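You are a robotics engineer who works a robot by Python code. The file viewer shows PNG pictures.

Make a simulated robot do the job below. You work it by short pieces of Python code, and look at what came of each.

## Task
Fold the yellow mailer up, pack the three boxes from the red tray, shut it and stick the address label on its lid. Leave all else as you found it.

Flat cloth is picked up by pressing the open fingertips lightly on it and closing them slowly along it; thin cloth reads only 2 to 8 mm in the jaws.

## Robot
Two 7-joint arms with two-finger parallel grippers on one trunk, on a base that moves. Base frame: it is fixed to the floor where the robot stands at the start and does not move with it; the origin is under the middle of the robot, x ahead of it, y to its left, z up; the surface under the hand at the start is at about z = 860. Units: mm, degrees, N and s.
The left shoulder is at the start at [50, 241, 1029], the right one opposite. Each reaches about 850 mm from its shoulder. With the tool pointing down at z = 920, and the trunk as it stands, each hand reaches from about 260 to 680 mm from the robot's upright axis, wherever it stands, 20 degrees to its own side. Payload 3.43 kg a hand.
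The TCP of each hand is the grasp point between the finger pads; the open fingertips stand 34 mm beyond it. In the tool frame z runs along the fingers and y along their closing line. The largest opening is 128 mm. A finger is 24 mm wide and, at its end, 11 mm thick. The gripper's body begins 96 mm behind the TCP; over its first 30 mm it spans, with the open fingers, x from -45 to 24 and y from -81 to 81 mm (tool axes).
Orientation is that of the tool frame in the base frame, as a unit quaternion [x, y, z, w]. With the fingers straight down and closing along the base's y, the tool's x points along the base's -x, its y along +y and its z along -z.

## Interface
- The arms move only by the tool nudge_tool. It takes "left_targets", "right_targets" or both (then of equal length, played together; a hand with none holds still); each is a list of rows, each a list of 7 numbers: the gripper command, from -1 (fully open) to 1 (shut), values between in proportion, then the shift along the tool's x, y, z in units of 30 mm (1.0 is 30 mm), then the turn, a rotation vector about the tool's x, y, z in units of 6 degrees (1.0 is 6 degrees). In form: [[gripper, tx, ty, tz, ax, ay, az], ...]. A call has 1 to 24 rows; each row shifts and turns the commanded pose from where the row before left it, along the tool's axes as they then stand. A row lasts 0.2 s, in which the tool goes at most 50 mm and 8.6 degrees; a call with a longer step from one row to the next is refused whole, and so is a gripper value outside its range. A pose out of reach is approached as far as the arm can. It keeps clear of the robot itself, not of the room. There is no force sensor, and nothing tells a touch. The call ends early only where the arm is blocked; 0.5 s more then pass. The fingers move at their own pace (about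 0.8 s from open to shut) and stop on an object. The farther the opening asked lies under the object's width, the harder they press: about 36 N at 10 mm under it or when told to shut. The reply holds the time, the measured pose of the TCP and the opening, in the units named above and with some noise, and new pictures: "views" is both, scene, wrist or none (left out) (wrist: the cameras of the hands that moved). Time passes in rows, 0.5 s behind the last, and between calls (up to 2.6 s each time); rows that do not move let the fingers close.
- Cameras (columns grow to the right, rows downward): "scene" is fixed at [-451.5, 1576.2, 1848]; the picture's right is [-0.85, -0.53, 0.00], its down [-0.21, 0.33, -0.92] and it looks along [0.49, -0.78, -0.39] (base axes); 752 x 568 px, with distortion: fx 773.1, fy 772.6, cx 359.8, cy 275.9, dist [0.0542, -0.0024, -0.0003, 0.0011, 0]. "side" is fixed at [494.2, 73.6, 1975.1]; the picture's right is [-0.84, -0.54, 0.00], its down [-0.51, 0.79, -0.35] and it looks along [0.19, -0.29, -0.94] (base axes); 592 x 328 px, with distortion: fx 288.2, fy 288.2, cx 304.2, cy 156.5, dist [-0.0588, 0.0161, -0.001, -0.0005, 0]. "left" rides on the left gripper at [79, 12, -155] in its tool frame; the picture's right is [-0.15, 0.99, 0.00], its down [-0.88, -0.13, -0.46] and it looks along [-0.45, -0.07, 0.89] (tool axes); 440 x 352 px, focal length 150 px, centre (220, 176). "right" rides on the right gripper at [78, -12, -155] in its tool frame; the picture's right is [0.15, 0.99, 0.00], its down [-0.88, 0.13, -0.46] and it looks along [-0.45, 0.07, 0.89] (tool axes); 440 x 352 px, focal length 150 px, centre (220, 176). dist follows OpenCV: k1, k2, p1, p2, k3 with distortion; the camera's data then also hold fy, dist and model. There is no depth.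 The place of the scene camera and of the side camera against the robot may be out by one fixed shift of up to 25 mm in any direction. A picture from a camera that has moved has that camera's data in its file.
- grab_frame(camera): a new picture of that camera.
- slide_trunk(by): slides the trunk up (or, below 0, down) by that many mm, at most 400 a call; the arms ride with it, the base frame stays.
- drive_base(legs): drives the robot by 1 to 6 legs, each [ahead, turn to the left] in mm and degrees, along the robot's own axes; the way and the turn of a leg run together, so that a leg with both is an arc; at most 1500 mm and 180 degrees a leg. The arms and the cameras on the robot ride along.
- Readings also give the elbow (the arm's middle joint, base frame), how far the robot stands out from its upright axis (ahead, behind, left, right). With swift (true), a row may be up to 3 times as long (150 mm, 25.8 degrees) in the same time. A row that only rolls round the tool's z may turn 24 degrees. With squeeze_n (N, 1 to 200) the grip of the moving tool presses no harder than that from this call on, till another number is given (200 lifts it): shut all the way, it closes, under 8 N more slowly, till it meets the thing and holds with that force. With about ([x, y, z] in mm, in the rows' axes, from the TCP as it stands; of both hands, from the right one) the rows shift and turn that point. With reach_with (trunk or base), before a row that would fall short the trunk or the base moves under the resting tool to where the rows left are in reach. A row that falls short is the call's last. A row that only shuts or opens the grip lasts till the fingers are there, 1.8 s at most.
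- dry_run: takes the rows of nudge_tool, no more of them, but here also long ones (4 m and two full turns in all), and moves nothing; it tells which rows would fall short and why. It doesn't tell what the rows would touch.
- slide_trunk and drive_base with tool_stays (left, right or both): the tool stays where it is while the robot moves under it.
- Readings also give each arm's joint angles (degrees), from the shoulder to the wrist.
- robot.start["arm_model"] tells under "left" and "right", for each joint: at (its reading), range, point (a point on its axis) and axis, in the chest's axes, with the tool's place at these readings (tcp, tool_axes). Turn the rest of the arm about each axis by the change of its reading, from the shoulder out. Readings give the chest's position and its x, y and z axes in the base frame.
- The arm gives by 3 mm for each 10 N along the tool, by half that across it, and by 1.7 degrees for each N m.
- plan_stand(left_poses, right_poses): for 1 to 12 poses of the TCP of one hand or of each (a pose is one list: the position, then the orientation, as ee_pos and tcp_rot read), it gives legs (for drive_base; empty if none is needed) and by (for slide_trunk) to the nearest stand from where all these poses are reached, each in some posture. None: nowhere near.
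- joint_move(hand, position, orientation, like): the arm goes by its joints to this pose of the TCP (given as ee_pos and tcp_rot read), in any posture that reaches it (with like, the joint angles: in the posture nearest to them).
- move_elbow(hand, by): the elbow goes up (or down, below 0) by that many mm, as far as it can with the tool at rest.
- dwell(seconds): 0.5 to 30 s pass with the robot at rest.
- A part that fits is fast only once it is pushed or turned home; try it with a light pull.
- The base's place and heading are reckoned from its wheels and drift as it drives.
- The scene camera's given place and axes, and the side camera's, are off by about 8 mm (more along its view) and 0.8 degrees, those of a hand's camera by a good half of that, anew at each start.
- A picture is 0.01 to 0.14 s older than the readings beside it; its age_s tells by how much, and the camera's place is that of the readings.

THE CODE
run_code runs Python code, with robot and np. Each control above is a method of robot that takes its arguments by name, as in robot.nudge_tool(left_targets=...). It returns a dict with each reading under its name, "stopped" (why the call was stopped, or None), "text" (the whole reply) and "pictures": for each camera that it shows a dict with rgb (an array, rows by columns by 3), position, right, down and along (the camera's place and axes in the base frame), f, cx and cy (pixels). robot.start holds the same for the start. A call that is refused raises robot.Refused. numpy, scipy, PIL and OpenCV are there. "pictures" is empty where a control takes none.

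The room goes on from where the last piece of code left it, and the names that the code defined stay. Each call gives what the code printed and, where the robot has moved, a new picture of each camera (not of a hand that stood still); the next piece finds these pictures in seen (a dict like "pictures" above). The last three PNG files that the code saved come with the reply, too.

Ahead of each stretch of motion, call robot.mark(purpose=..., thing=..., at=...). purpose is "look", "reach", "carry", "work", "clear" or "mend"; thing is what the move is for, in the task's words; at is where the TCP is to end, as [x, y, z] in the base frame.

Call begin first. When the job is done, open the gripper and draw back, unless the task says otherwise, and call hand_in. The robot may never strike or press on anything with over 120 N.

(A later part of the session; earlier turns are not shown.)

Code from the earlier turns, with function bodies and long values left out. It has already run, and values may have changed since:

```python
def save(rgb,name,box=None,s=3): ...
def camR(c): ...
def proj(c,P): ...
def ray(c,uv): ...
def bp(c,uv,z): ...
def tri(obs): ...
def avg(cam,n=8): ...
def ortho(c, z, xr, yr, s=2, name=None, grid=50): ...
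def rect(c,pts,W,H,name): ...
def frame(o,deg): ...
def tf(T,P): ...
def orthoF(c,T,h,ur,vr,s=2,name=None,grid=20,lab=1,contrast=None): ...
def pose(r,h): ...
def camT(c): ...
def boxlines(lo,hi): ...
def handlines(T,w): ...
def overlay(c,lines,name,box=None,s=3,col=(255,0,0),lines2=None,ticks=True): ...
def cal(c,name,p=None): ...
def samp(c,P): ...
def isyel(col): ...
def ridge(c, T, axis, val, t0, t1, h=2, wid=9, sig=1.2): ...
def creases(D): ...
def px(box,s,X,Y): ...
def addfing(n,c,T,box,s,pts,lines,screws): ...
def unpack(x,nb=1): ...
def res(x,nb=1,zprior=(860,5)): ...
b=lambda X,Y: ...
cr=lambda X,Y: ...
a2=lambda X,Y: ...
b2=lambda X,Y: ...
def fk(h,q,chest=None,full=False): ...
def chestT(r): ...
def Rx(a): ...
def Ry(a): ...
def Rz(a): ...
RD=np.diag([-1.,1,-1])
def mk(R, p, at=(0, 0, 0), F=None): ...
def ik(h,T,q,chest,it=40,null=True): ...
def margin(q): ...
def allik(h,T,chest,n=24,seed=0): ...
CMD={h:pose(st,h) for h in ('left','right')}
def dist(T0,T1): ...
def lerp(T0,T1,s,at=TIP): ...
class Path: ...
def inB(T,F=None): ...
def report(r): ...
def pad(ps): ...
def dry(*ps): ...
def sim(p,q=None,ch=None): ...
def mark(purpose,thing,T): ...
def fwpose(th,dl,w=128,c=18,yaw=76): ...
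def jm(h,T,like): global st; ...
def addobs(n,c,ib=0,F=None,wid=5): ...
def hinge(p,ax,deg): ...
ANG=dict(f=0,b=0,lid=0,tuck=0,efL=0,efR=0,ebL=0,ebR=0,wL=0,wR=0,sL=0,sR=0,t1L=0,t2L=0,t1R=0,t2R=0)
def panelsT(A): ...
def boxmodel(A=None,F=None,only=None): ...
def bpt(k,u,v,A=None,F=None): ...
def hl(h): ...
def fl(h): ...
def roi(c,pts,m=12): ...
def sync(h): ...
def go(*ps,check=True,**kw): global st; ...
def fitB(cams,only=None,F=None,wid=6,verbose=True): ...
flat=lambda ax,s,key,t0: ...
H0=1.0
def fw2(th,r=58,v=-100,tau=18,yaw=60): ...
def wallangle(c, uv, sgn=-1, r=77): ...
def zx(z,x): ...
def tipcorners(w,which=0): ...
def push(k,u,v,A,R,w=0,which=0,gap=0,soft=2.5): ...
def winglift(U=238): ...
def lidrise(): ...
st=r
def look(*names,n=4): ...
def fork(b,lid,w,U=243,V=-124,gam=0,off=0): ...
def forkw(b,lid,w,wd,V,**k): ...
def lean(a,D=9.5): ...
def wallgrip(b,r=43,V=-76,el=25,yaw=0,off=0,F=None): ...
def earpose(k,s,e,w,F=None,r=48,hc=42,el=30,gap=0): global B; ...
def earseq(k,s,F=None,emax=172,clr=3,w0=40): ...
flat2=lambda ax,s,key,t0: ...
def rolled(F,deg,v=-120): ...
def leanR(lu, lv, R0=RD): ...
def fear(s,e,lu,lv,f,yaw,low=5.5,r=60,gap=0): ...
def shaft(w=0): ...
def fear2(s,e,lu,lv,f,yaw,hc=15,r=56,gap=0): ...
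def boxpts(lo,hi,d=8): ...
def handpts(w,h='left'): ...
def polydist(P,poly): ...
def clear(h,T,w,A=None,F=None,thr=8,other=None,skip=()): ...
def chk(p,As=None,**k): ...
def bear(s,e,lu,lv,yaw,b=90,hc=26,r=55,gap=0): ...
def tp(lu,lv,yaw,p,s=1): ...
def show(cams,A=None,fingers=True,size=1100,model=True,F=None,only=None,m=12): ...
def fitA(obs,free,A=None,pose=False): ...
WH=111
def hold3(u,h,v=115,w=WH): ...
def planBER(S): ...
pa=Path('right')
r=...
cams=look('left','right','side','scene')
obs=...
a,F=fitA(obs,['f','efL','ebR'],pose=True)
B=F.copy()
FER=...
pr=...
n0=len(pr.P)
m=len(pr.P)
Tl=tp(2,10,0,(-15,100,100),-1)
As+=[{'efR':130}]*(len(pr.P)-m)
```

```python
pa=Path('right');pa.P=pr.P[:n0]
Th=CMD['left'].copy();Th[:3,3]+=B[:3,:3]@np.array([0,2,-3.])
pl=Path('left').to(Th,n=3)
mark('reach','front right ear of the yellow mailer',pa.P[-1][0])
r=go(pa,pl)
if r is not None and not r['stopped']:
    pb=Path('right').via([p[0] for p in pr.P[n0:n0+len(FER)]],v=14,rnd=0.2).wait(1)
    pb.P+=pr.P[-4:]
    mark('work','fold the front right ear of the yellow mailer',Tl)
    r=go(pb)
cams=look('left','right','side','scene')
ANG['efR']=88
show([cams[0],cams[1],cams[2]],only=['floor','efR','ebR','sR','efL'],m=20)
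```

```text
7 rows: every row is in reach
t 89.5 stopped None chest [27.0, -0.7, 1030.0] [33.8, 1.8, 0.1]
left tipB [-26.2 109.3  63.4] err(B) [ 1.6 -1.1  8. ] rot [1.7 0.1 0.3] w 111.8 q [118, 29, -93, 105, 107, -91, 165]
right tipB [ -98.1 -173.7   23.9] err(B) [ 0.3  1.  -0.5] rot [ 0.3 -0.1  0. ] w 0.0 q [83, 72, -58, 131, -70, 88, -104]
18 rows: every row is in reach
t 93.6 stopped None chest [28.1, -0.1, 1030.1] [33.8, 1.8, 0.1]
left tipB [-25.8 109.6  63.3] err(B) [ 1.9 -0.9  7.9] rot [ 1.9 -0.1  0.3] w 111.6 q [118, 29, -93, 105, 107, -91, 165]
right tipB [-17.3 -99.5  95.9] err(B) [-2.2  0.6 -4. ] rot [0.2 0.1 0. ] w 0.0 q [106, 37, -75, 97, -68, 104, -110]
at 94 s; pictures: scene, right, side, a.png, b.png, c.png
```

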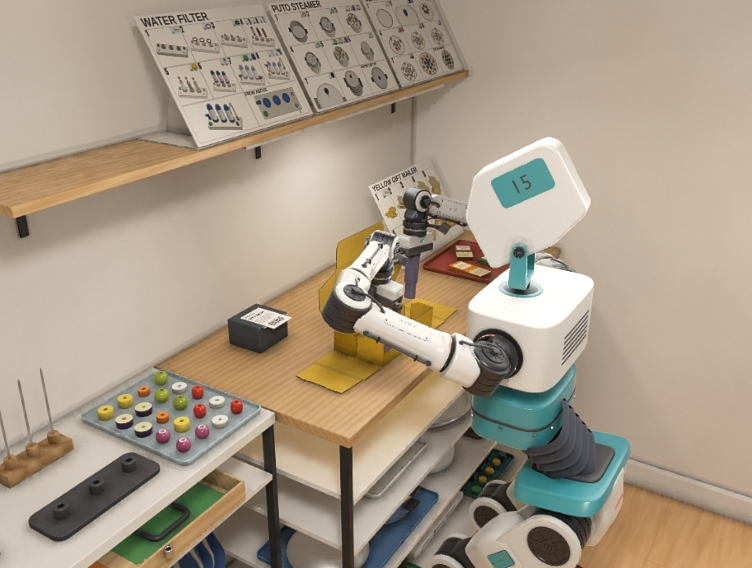

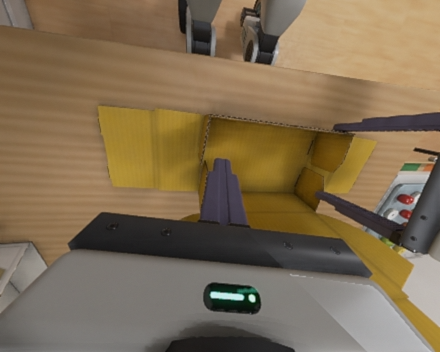

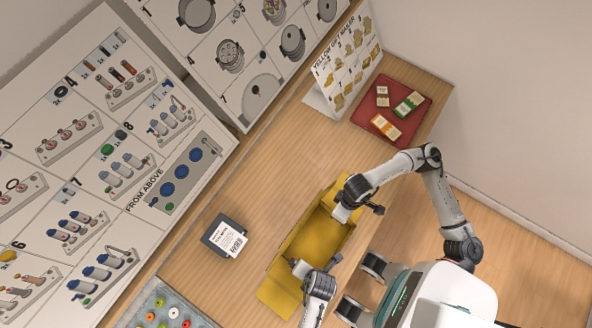

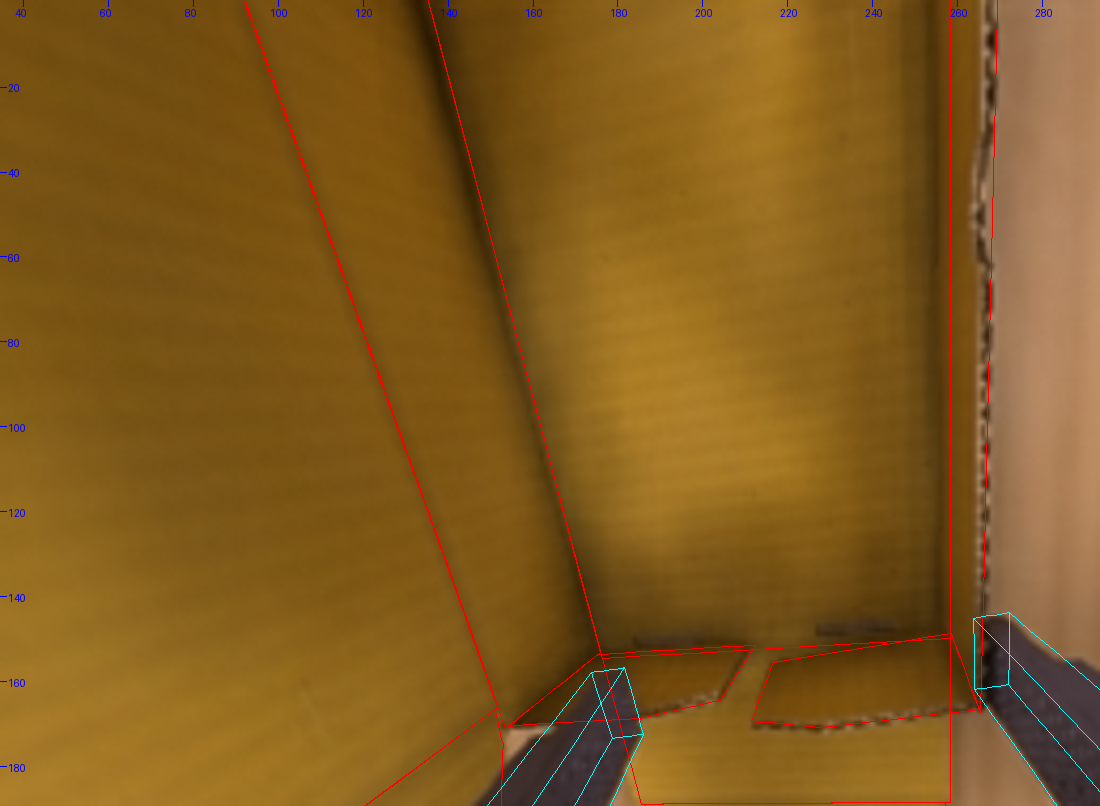

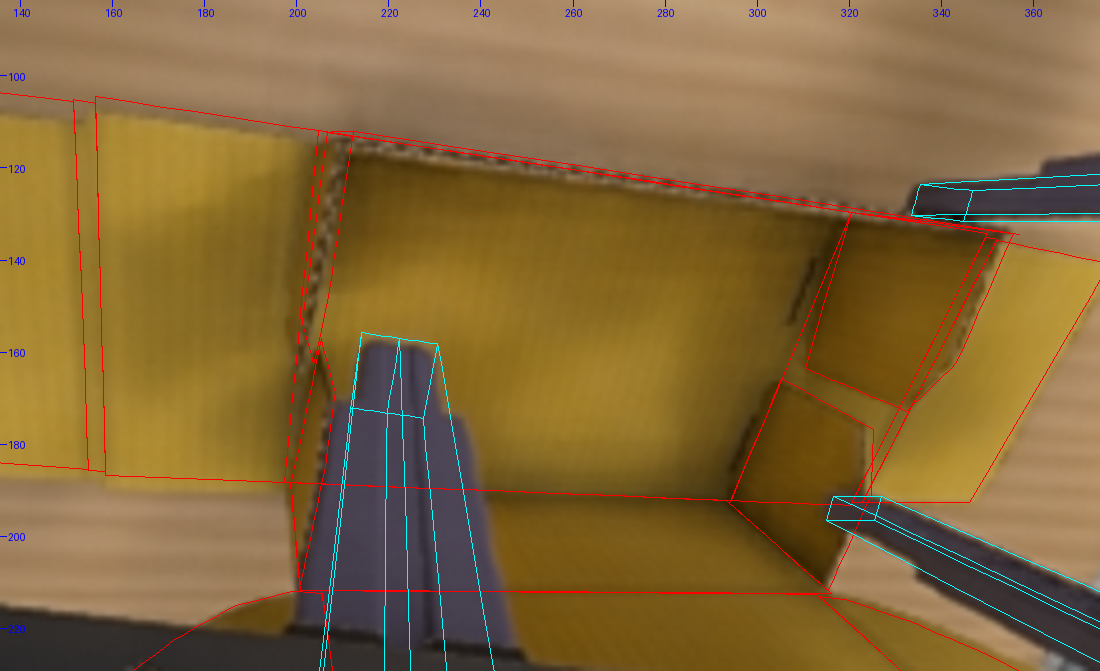

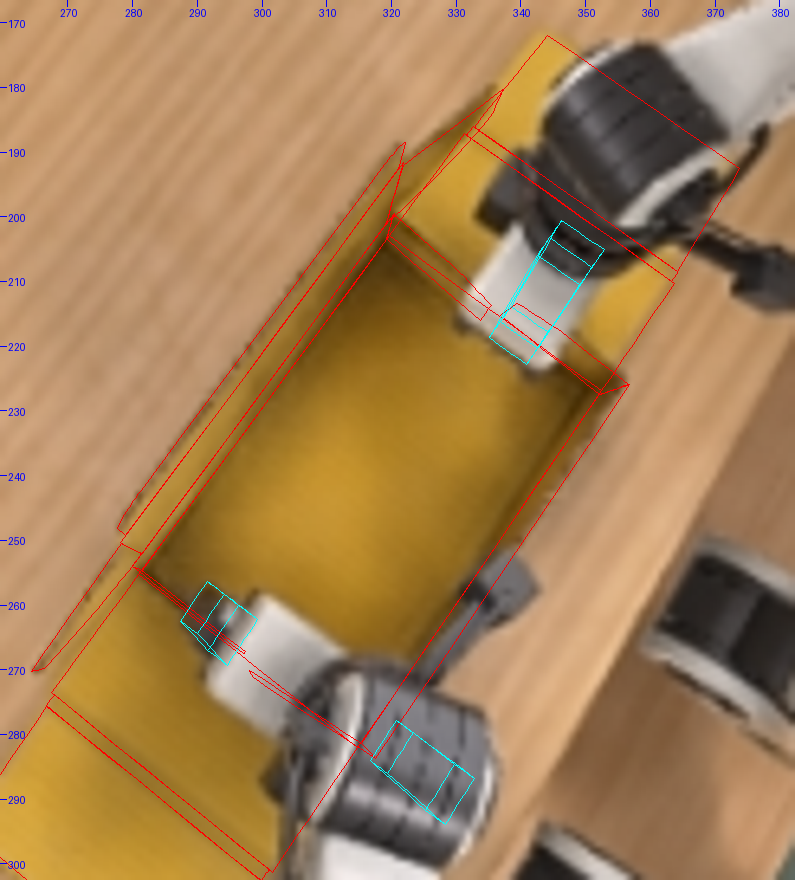

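```python
F=B@frame([1.8,-0.3,0],0.8)
orthoF(cams[1],F,1,(-100,100),(-300,130),2.6,'a.png');orthoF(cams[0],F,1,(-100,100),(-130,300),2.6,'b.png');orthoF(cams[2],F,1,(-100,100),(-300,300),2,'c.png')
```

```text
at 94 s; pictures: a.png, b.png, c.png
```

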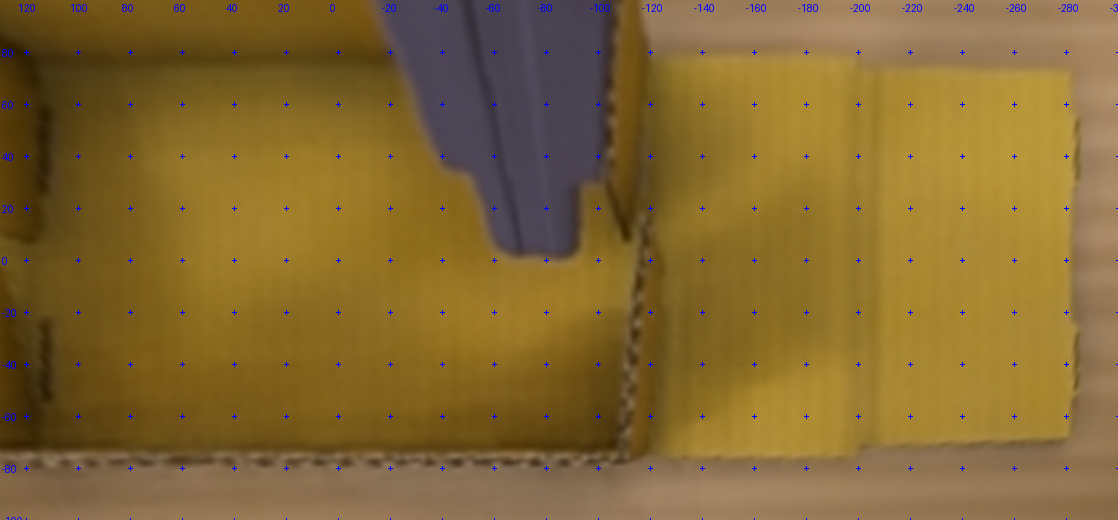

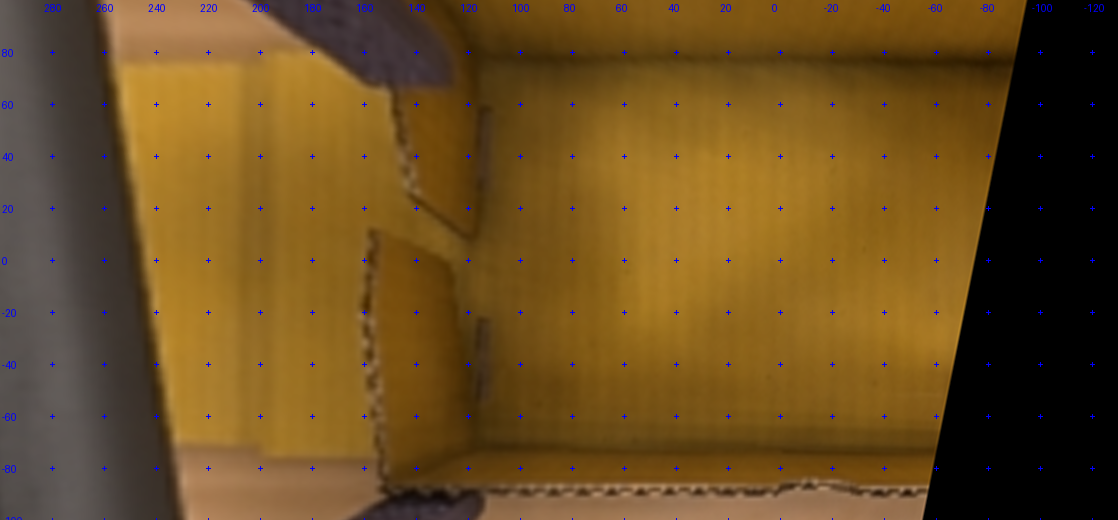

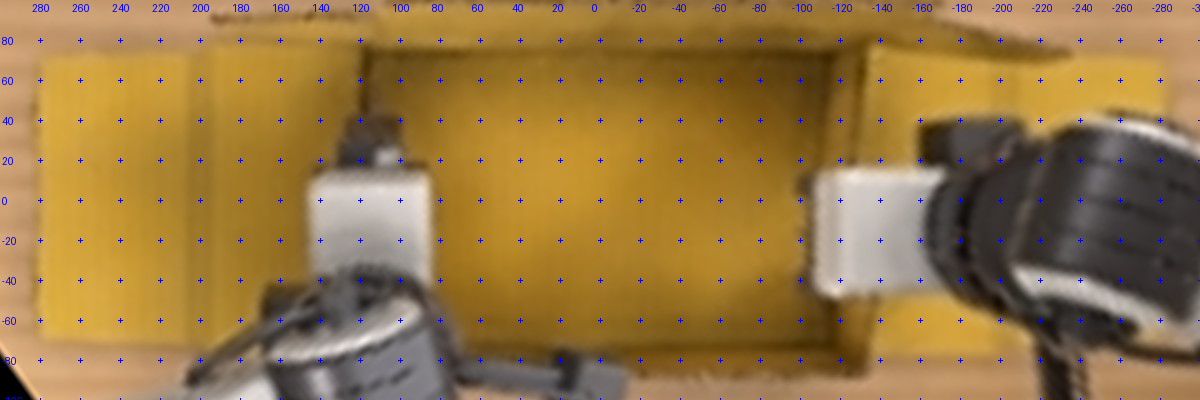

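```python
B=B@frame([3.0,-0.3,0],0.8);ANG.update(f=87,efR=86,b=90)
show([cams[2],cams[3],cams[1]],{'wR':10},only=['wR'],m=14,size=800,fingers=False)
def pushin(k,u,v,A,R,w=0,which=0,gap=0,soft=2.5):
    Tp=panelsT({**ANG,**A})[k];n=-Tp[:3,2];p=tf(Tp,[u,v,H0+1.2+gap])
    Cn=tipcorners(w,which);d=Cn@R.T@n;wt=np.exp((d-d.max())/soft);at=wt@Cn/wt.sum()
    return mk(R,p-n*(d.max()-at@R.T@n),at)
```

```text
at 94 s; pictures: a.png, b.png, c.png
```

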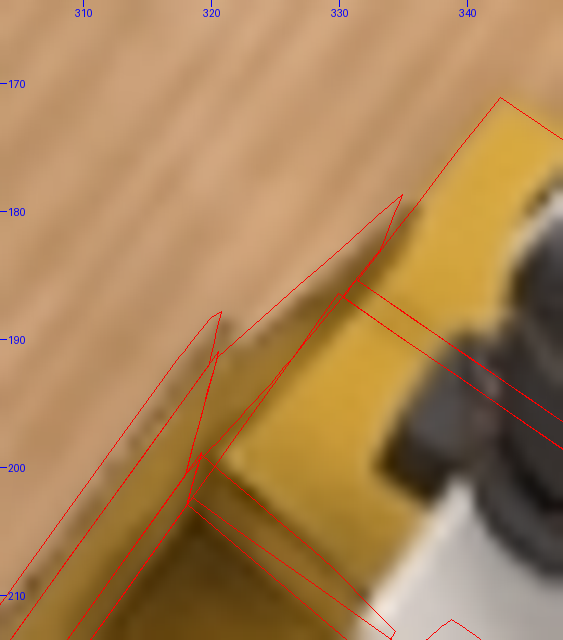

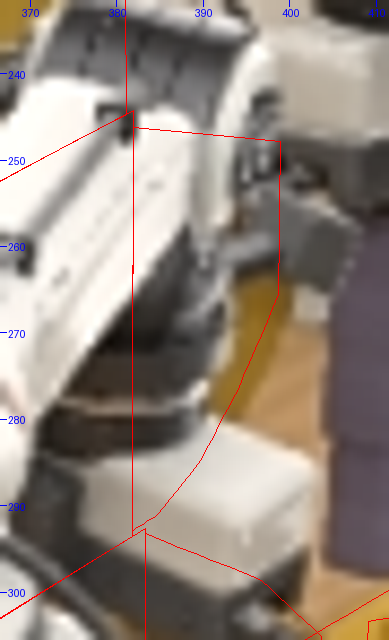

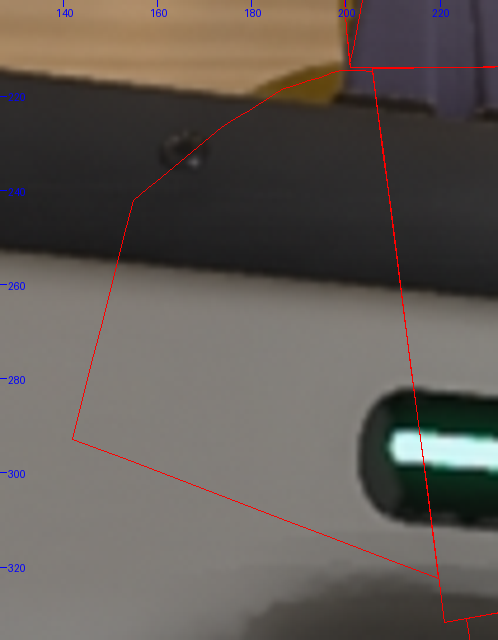

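```python
ANG.update(wR=13,lid=1)
Rw=leanR(-22,-18,RD)
S=[({'wR':13,'lid':1},10),({'wR':-6,'lid':-16},0),({'wR':-24,'lid':-34},0)]
K=[pushin('wR',245,-162,A,Rw if i<2 else leanR(-25,-18,RD),gap=g) for i,(A,g) in enumerate(S)]
def padR(v,h,tilt=2.5,w=110,u=-4,s=-1,yaw=0):
    # outer finger's pad tip edge at (u, s*v, h); hand leaning outward by tilt
    return mk(leanR(0,s*tilt,Rz(yaw)@RD),(u,s*v,h),(0,s*w/2,34))
pr=Path('right').via([tp(-10,15,0,(12,135,150),-1),K[0]],v=32);As=[{}]*len(pr.P)
for i in (1,2):
    m=len(pr.P);pr.to(K[i],v=20);As+=[S[i][0]]*(len(pr.P)-m)
m=len(pr.P);n1=m
Tpre=padR(287,22)
pr.via([tp(-17,14,0,(70,190,135),-1),tp(-5,6,0,(10,225,80),-1),Tpre],w=110,v=34);As+=[{'wR':-5,'lid':-14}]*(len(pr.P)-m)
chk(pr,As,thr=12);sim(pr)
```

```text
0 [-6, -115, 122] 0 []
1 [9, -130, 143] 0 []
2 [24, -141, 158] 0 []
3 [39, -149, 168] 0 ['tip-wR 11']
4 [58, -152, 166] 0 []
5 [76, -156, 164] 0 []
6 [94, -160, 161] 0 ['tip-wR 1']
7 [107, -161, 153] 0 []
8 [120, -163, 145] 0 []
9 [134, -165, 136] 0 ['tip-wR 1']
10 [101, -178, 135] 18 ['tip-wR 0', 'shaft-wR 7']
11 [69, -192, 128] 37 []
12 [42, -206, 110] 55 []
13 [20, -219, 86] 73 []
14 [5, -228, 56] 92 []
15 [-4, -232, 24] 110 []
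[(13, 0), (16, 0), (19, 0), (24, 0), (24, 0), (25, 0), (26, 0), (28, 0), (30, 0), (32, 0), (27, 0), (23, 0), (19, 0), (17, 0), (17, 0), (18, 0)] [ 113.   55.  -96.  104.  -73.   97. -128.]
at 94 s; pictures: none, as the robot has not moved
```

```python
mark('work','lean the lid of the yellow mailer back, clear of the side flap',Tpre)
r=go(pr)
cams=look('left','right','side','scene')
ANG.update(wR=-5,lid=-14)
show([cams[2],cams[1],cams[3]],m=10)
```

```text
16 rows: every row is in reach
t 97.9 stopped None chest [27.0, -0.6, 1031.5] [33.8, 1.8, 0.1]
left tipB [-27.2 109.8  63.2] err(B) [ 2.  -1.4  7.8] rot [ 1.9 -0.1  0.5] w 111.6 q [118, 29, -93, 106, 107, -91, 165]
right tipB [  -3.9 -227.9   21.2] err(B) [ 0.   4.2 -3.2] rot [ 0.1 -0.1  0.2] w 109.4 q [98, 54, -79, 104, -79, 104, -125]
at 98 s; pictures: scene, right, side, a.png, b.png, c.png
```

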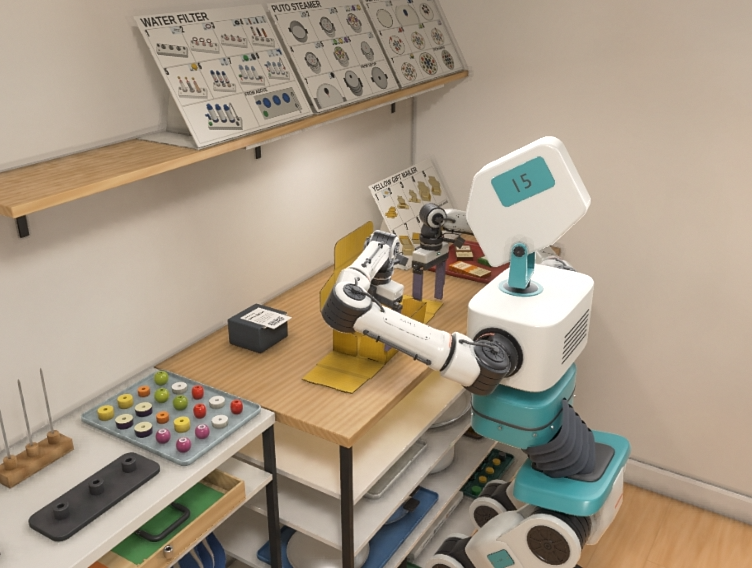

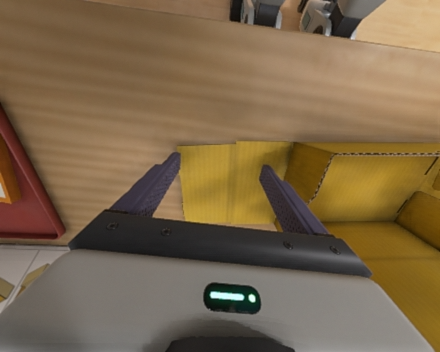

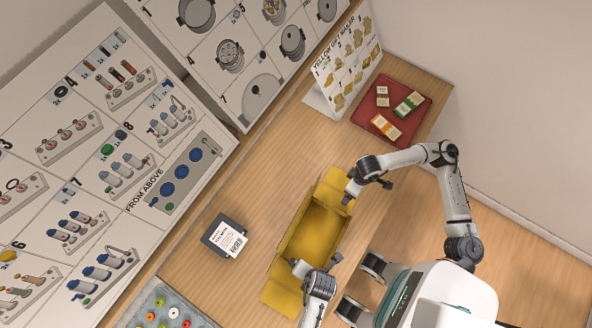

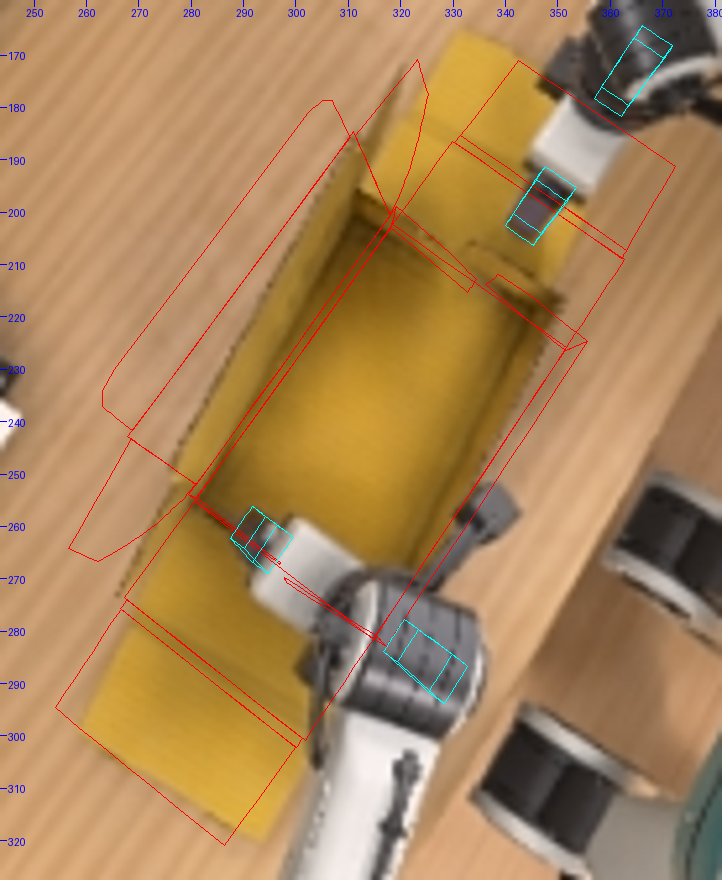

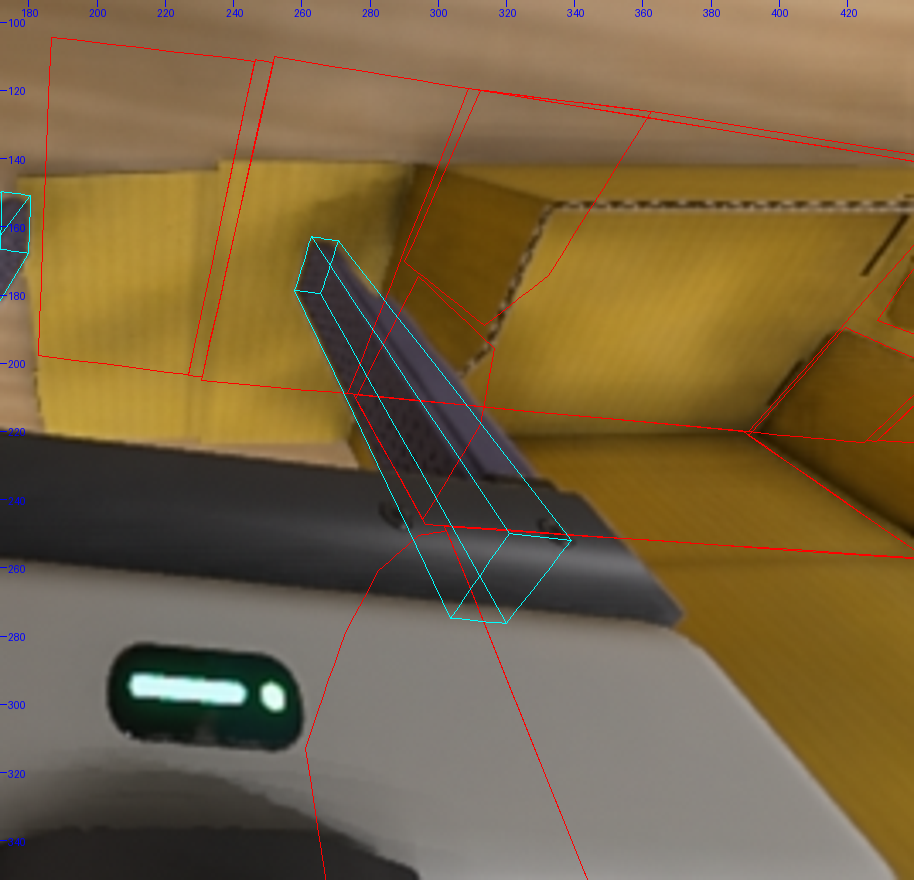

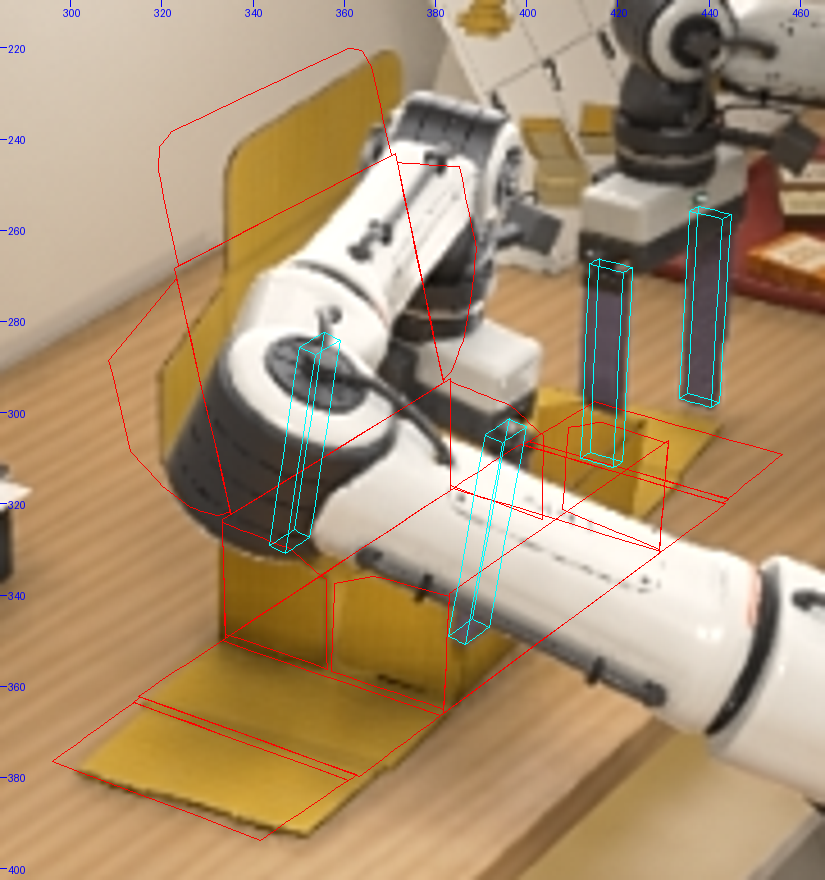

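```python
obs=[('a','t2R',(70.5,-280),(458,28)),('a','t2L',(70.5,280),(82,720)),('a','t2L',(-70.5,280),(263,845)),
('b','t2R',(-70.5,-280),(20,177)),('b','sR',(-76,-198),(219,161)),('b','sR',(76,-198),(203,443)),('b','floor',(-76,-120),(413,163)),('b','floor',(-56,114),(908,215)),('b','floor',(-24,114),(863,274)),
('c','t2L',(70.5,280),(75,771)),('c','t2L',(-70.5,280),(308,836)),('c','t2R',(-70.5,-280),(722,425)),('b','f',(-153,-117),(552,205)),
('a','wR',(272,-178),(406,63)),('a','wL',(272,178),(118,598)),('c','wL',(272,178),(157,375)),('c','lid',(302,109),(226,272)),('c','tuck',(375,-86),(388,50))]
a,F=fitA(obs,['f','lid','wR','wL'],{'lid':0,'wR':0},pose=True)
B=F.copy();ANG.update(a)
show([cams[2],cams[1],cams[0]],m=10)
T=inB(pose(st,'left'));print(np.round(tf(T,[0,-WH/2,34]),1),np.round(tf(T,[0,WH/2,34]),1)); print(B)
```

```text
{'f': 83.7, 'lid': 1.4, 'wR': -3.0, 'wL': -1.0} [15.57 -3.94  7.39] [ 0.1  0.6 -0.9  2.3 -0.1 -0.1 -0.4 -0.8  0.6  0.4 -0.4 -0.9 -1.4  0.3 -0.9 -0.7 -1.1  0.6  0.9  0.8  0.1  0.6 -0.5  0.8  0.9  0.3  0.  -0.1 -0.3 -0.1  0.4
 -0.4 -0.4  1.5  0.   0.1]
[ 26.5 112.   72.8] [-82.1 124.6  53.7]
[[  1.    -0.08   0.   496.33]
 [  0.08   1.     0.   -32.97]
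 [  0.     0.     1.   859.68]
 [  0.     0.     0.     1.  ]]
at 98 s; pictures: a.png, b.png, c.png
```

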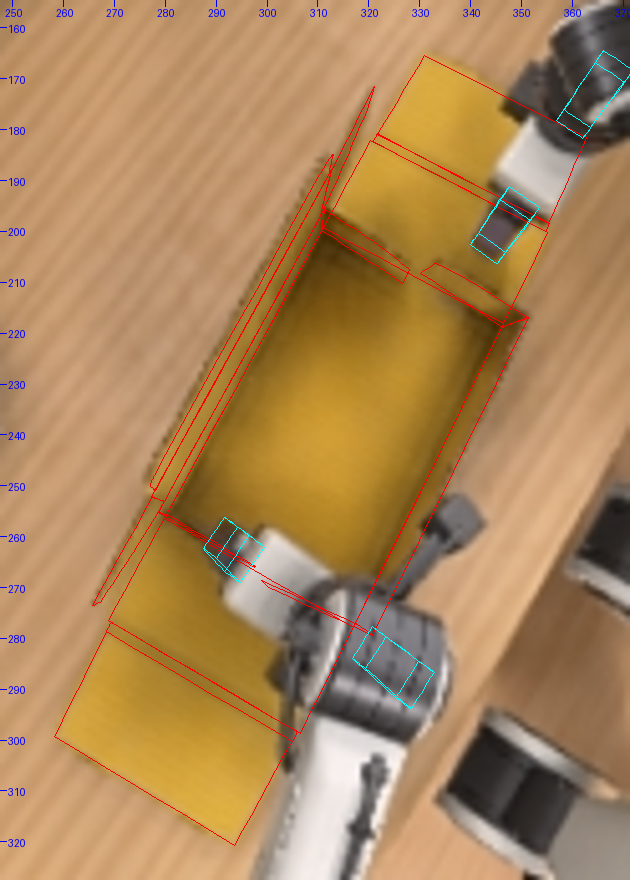

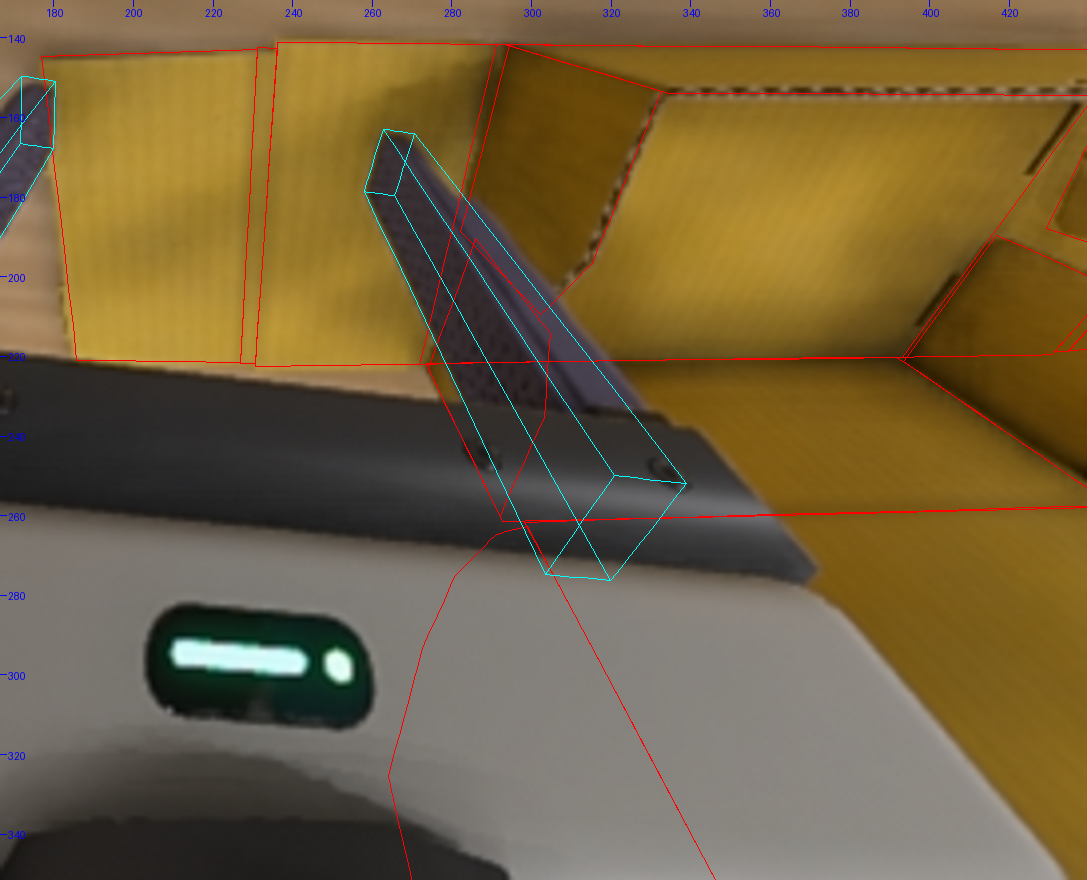

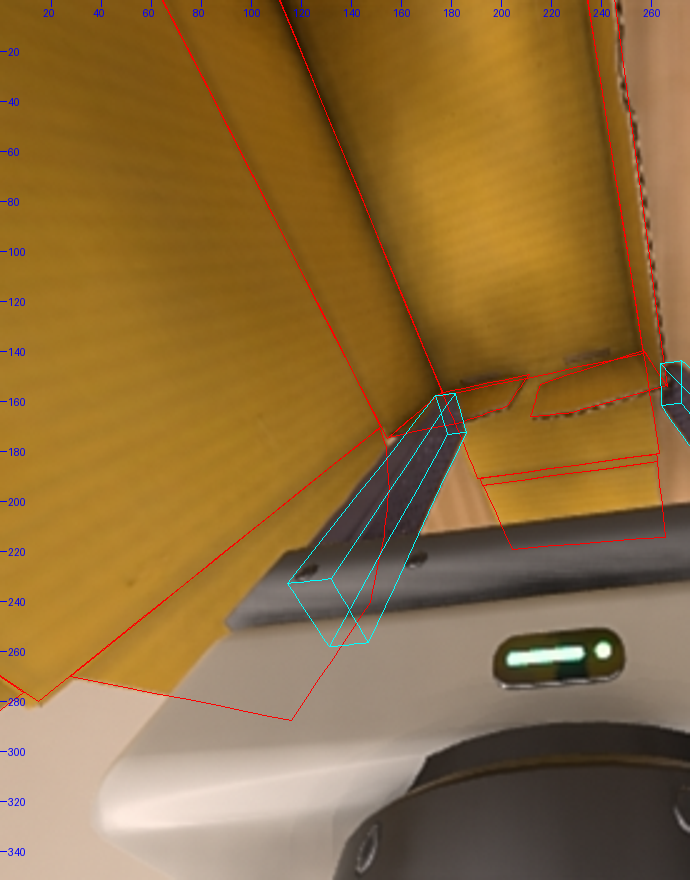

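```python
g=robot.grab_frame(camera='right'); print([k for k in g.keys()])
orthoF(cams[1],B,2,(-100,100),(-310,-100),4,'a.png',grid=10)
```

```text
['stopped', 'text', 'taken', 'pictures']
at 98 s; pictures: a.png
```

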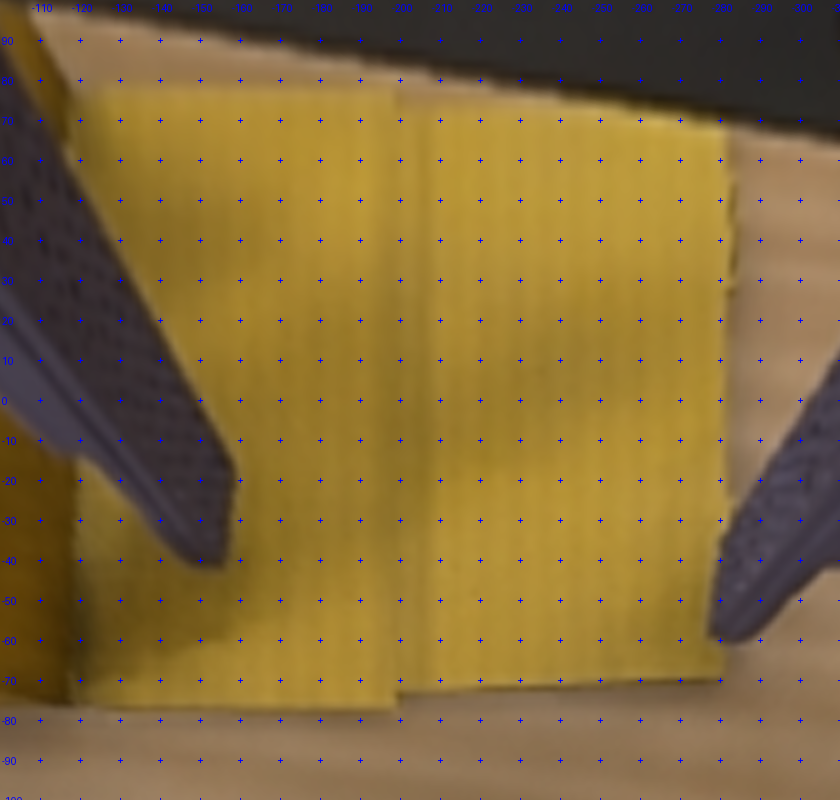

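```python
Tland=padR(291,-1,u=3)
pr=Path('right').via([padR(291,11,u=0),Tland],v=16,a=4)
mark('reach','right side flap of the yellow mailer',Tland)
r=go(pr)
cams=look('right')
orthoF(cams[0],B,2,(-60,60),(-310,-230),7,'a.png',grid=10)
T=inB(pose(st,'right'));print(np.round(tf(T,[0,-55,34]),1),np.round(tf(T,[0,55,34]),1))
```

```text
4 rows: every row is in reach
t 99.2 stopped None chest [27.7, 0.2, 1033.2] [33.7, 1.8, 0.1]
left tipB [-27.9 118.3  63.2] err(B) [ 1.7 -1.6  7.8] rot [1.9 0.1 0.5] w 111.9 q [118, 29, -93, 106, 106, -91, 165]
right tipB [   3.  -234.1    3. ] err(B) [0.  2.2 1.7] rot [0.4 0.1 0.1] w 109.6 q [96, 49, -80, 91, -84, 103, -141]
[   2.9 -289.     1.1] [   3.  -179.1    5. ]
at 99 s; pictures: scene, right, side, a.png
```

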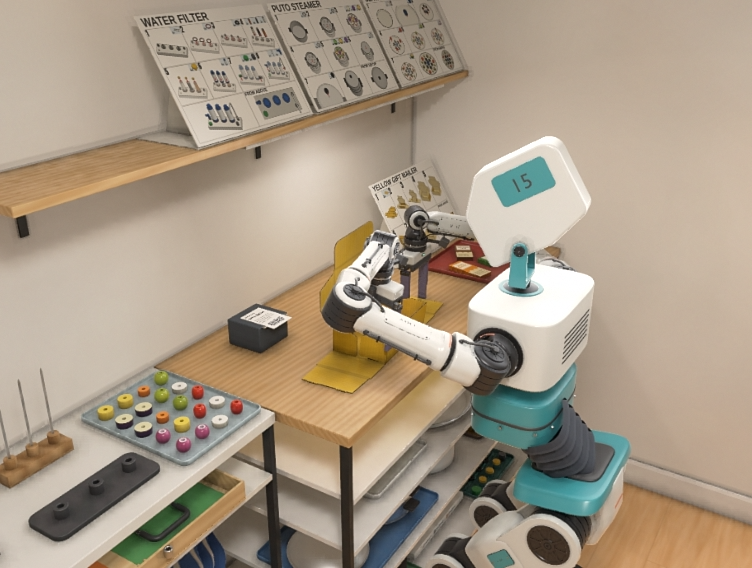

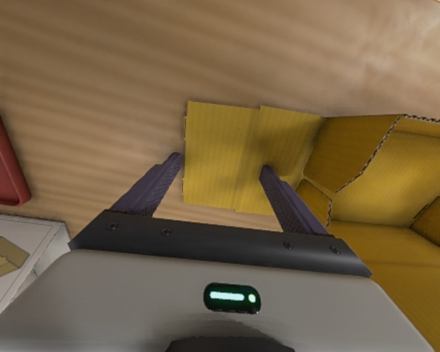

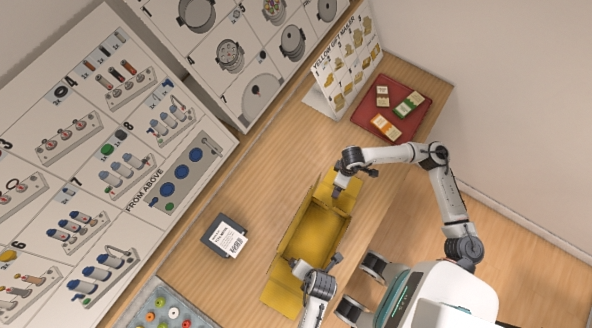

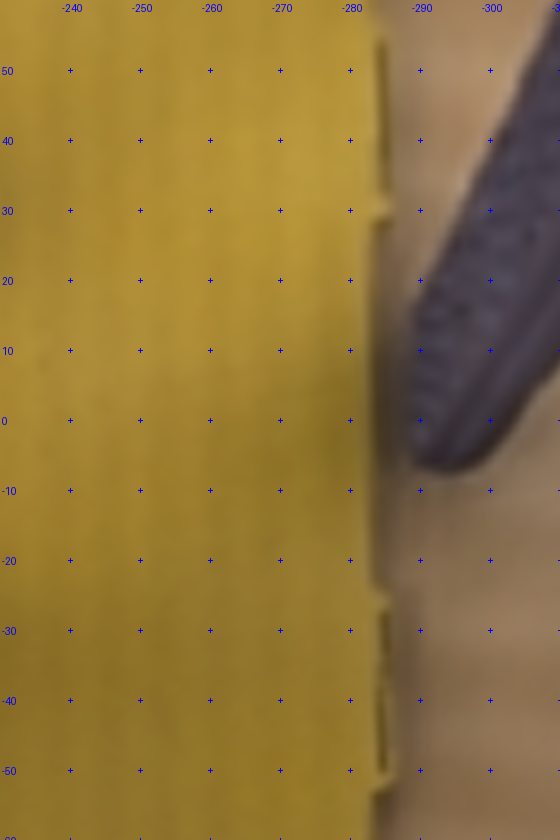

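```python
E=284
SCH=[(-2.5,-1,2.5),(0,-1,2.5),(2,-.7,2.5),(3.3,.8,2.5),(4.3,3,2.5),(5.1,5.5,2.5),(5.9,8.5,3.5),(7.5,13,8),(9.5,18,14),(12.3,23,21),(16,27.5,28),(22,32,35),(30,37,42),(45,50,45),(63,66,45),(82,80,45)]
pr=Path('right')
for o,h,t in SCH: pr.to(padR(E-o,h,t,u=3),n=1)
Tb=padR(300,30,50,u=0)
pr.via([padR(240,64,47,u=2),padR(275,48,49,u=1),Tb],v=24)
chk(pr,thr=10,skip=('sR','t1R','t2R'));sim(pr)
mark('work','lift and crease the right side flap of the yellow mailer',Tb)
r=go(pr)
cams=look('left','right','side','scene')
ANG.update(sR=12,t1R=10,t2R=10)
show([cams[1],cams[2],cams[3]],only=['floor','sR','t2R','efR'],m=20)
```

```text
0 [3, -232, 1] 110 ['tip-table -1']
1 [3, -229, 1] 110 ['tip-table -1']
2 [3, -227, 2] 110 ['tip-table -1']
3 [3, -226, 3] 110 ['tip-table 0']
4 [3, -225, 5] 110 ['tip-table 3']
5 [3, -224, 8] 110 ['tip-table 5']
6 [3, -223, 12] 110 ['tip-table 8']
7 [3, -222, 21] 110 []
8 [3, -221, 31] 110 []
9 [3, -220, 43] 110 []
10 [3, -219, 53] 110 []
11 [3, -217, 64] 110 []
12 [3, -213, 74] 110 []
13 [3, -200, 89] 110 []
14 [3, -182, 105] 110 []
15 [3, -163, 119] 110 []
16 [2, -184, 111] 110 []
17 [2, -205, 103] 110 []
18 [1, -226, 95] 110 []
19 [1, -246, 85] 110 []
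20 [0, -265, 72] 110 []
[(14, 0), (15, 0), (16, 0), (17, 0), (17, 0), (17, 0), (18, 0), (19, 0), (20, 0), (21, 0), (18, 0), (15, 0), (12, 0), (14, 0), (18, 0), (21, 0), (18, 0), (14, 0), (11, 0), (7, 0), (4, 0)] [  86.   61.  -68.   67.  -48.  101. -168.]
21 rows: every row is in reach
t 103.8 stopped None chest [27.5, 0.4, 1031.5] [33.8, 1.8, 0.1]
left tipB [-28.2 121.4  62.1] err(B) [1.4 1.3 6.7] rot [ 1.9 -0.3 -0.1] w 111.4 q [118, 29, -94, 105, 107, -91, 165]
right tipB [  -1.5 -262.2   71.5] err(B) [-1.4  2.5 -0.6] rot [ 0.2  0.2 -0.2] w 109.7 q [83, 60, -64, 67, -50, 102, -167]
at 104 s; pictures: scene, right, side, a.png, b.png, c.png
```

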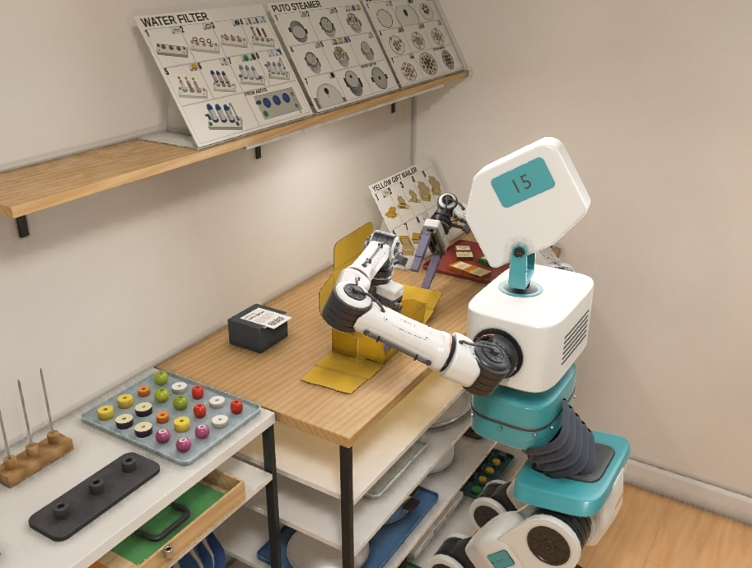

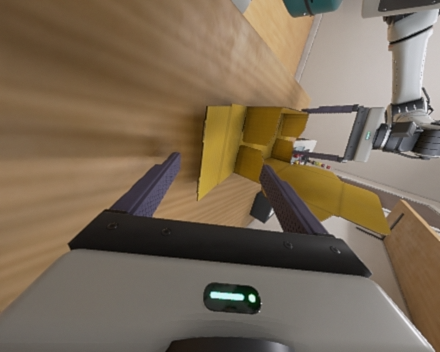

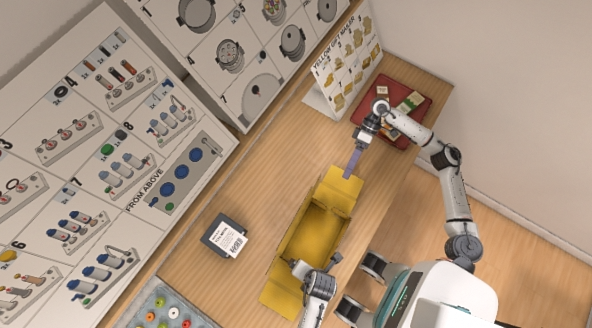

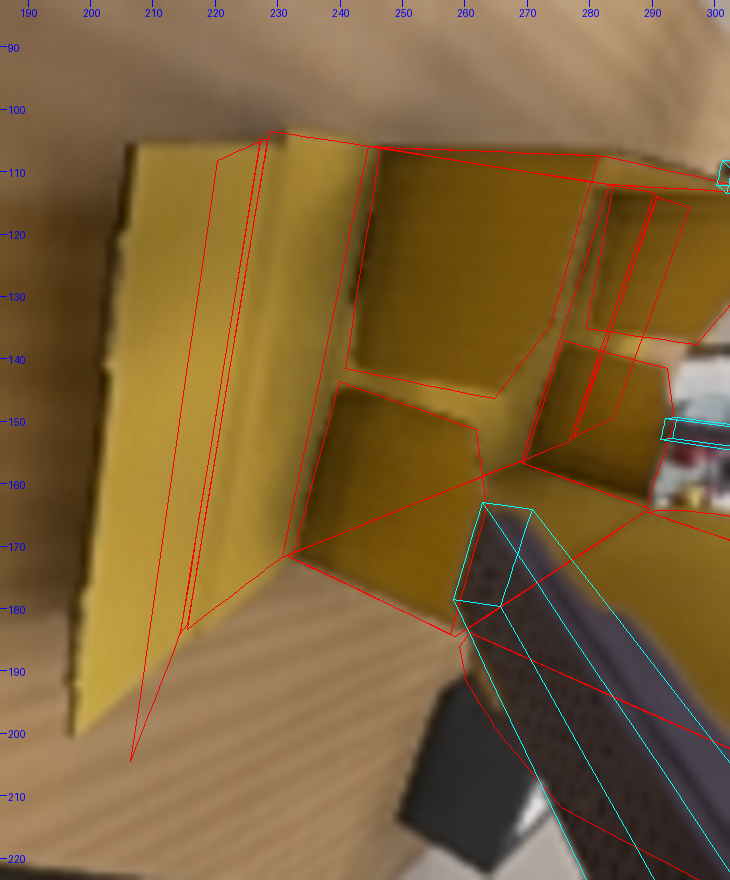

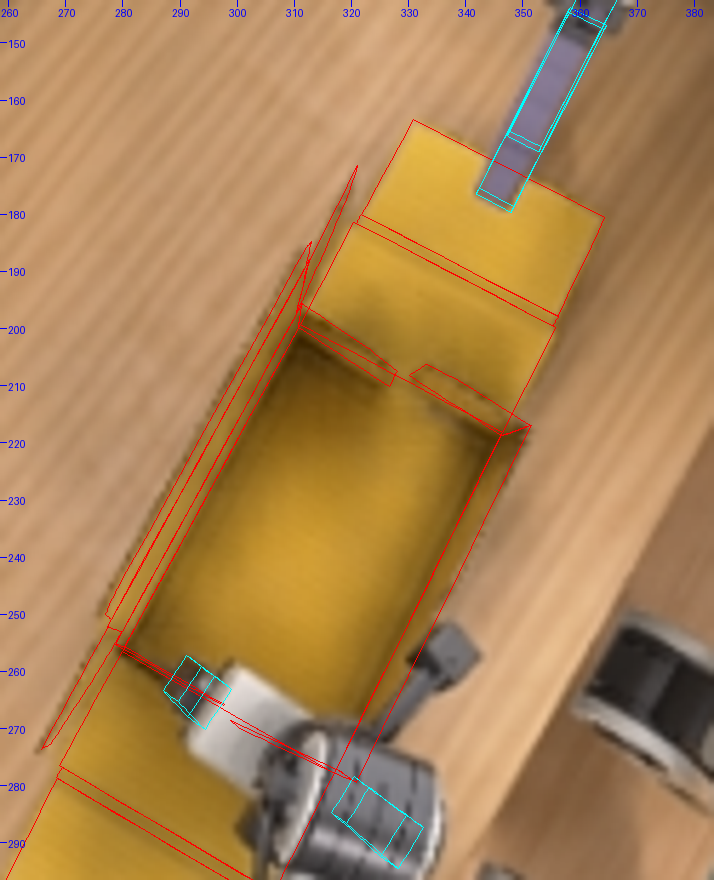

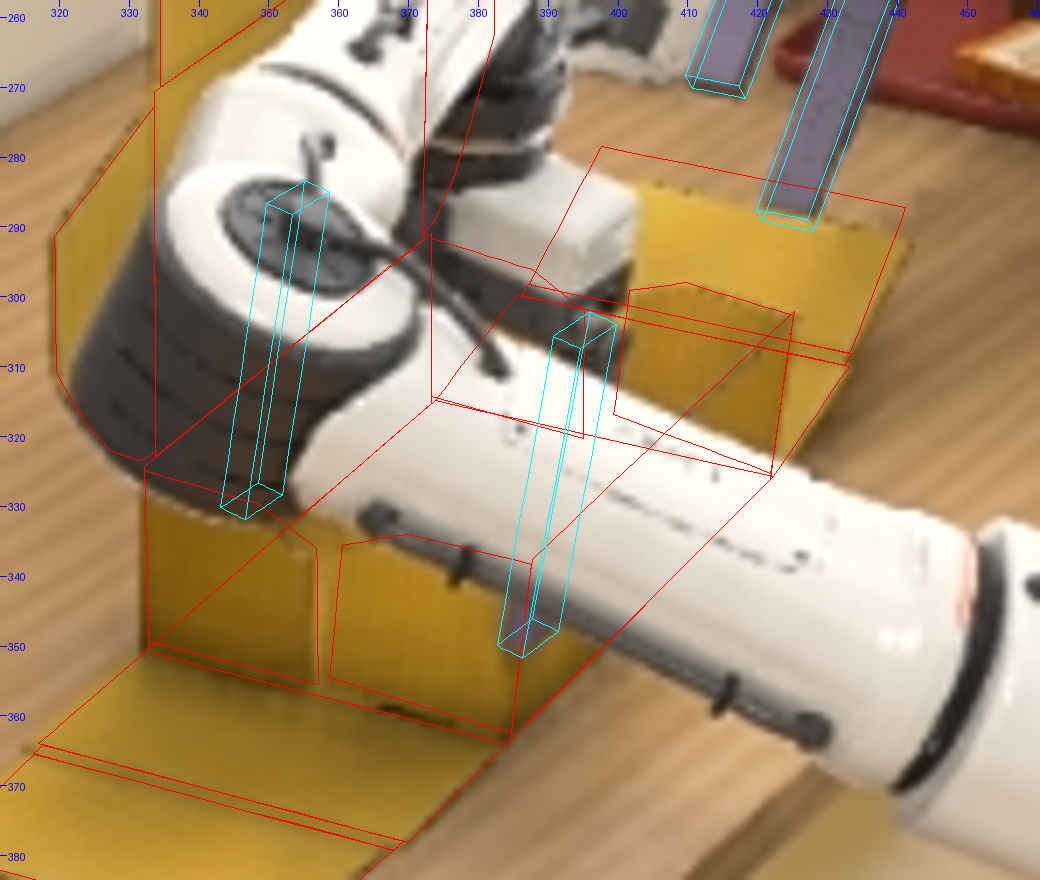

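```python
obs=[('a','t2R',(-70.5,-280),(131,144)),('a','t2R',(70.5,-280),(73,736)),('a','sR',(-76,-198),(286,127)),('a','floor',(76,-120),(290,556)),('a','floor',(-76,-120),(372,147)),
('c','t2R',(-70.5,-280),(912,242)),('c','sR',(-76,-198),(855,362)),('b','t2R',(70.5,-280),(412,119)),('b','t2R',(-70.5,-280),(603,217)),('a','efR',(-79,-189.5),(352,370)),('a','efR',(-136,-189.5),(497,398)),('c','floor',(76,120),(145,650))]
a,F=fitA(obs,['sR','t2R','f','efR'],{'t1R':0},pose=True)
print(np.round(tf(np.linalg.inv(B),bpt('t2R',0,-280,{**ANG,**a,'t1R':0},F)),1))
print([ (j['range']) for j in robot.start['arm_model']['right']['joints']] if 'joints' in robot.start['arm_model']['right'] else robot.start['arm_model']['right'].keys())
```

```text
{'sR': 14.3, 't2R': 1.9, 'f': 84.4, 'efR': 87.9} [-0.79  2.33  0.09] [ 0.2 -0.2 -0.5  0.2 -0.1  0.8 -0.6 -0.3  0.1 -0.4 -0.2 -0.4 -1.   0.1  0.6  0.4  0.2  0.  -0.2 -0.6  0.2 -0.1 -0.1  0.7]
[  -0.4 -272.1   42.8]
dict_keys(['at', 'range', 'point', 'axis', 'slides', 'tcp', 'tool_axes'])
at 104 s; pictures: none, as the robot has not moved
```

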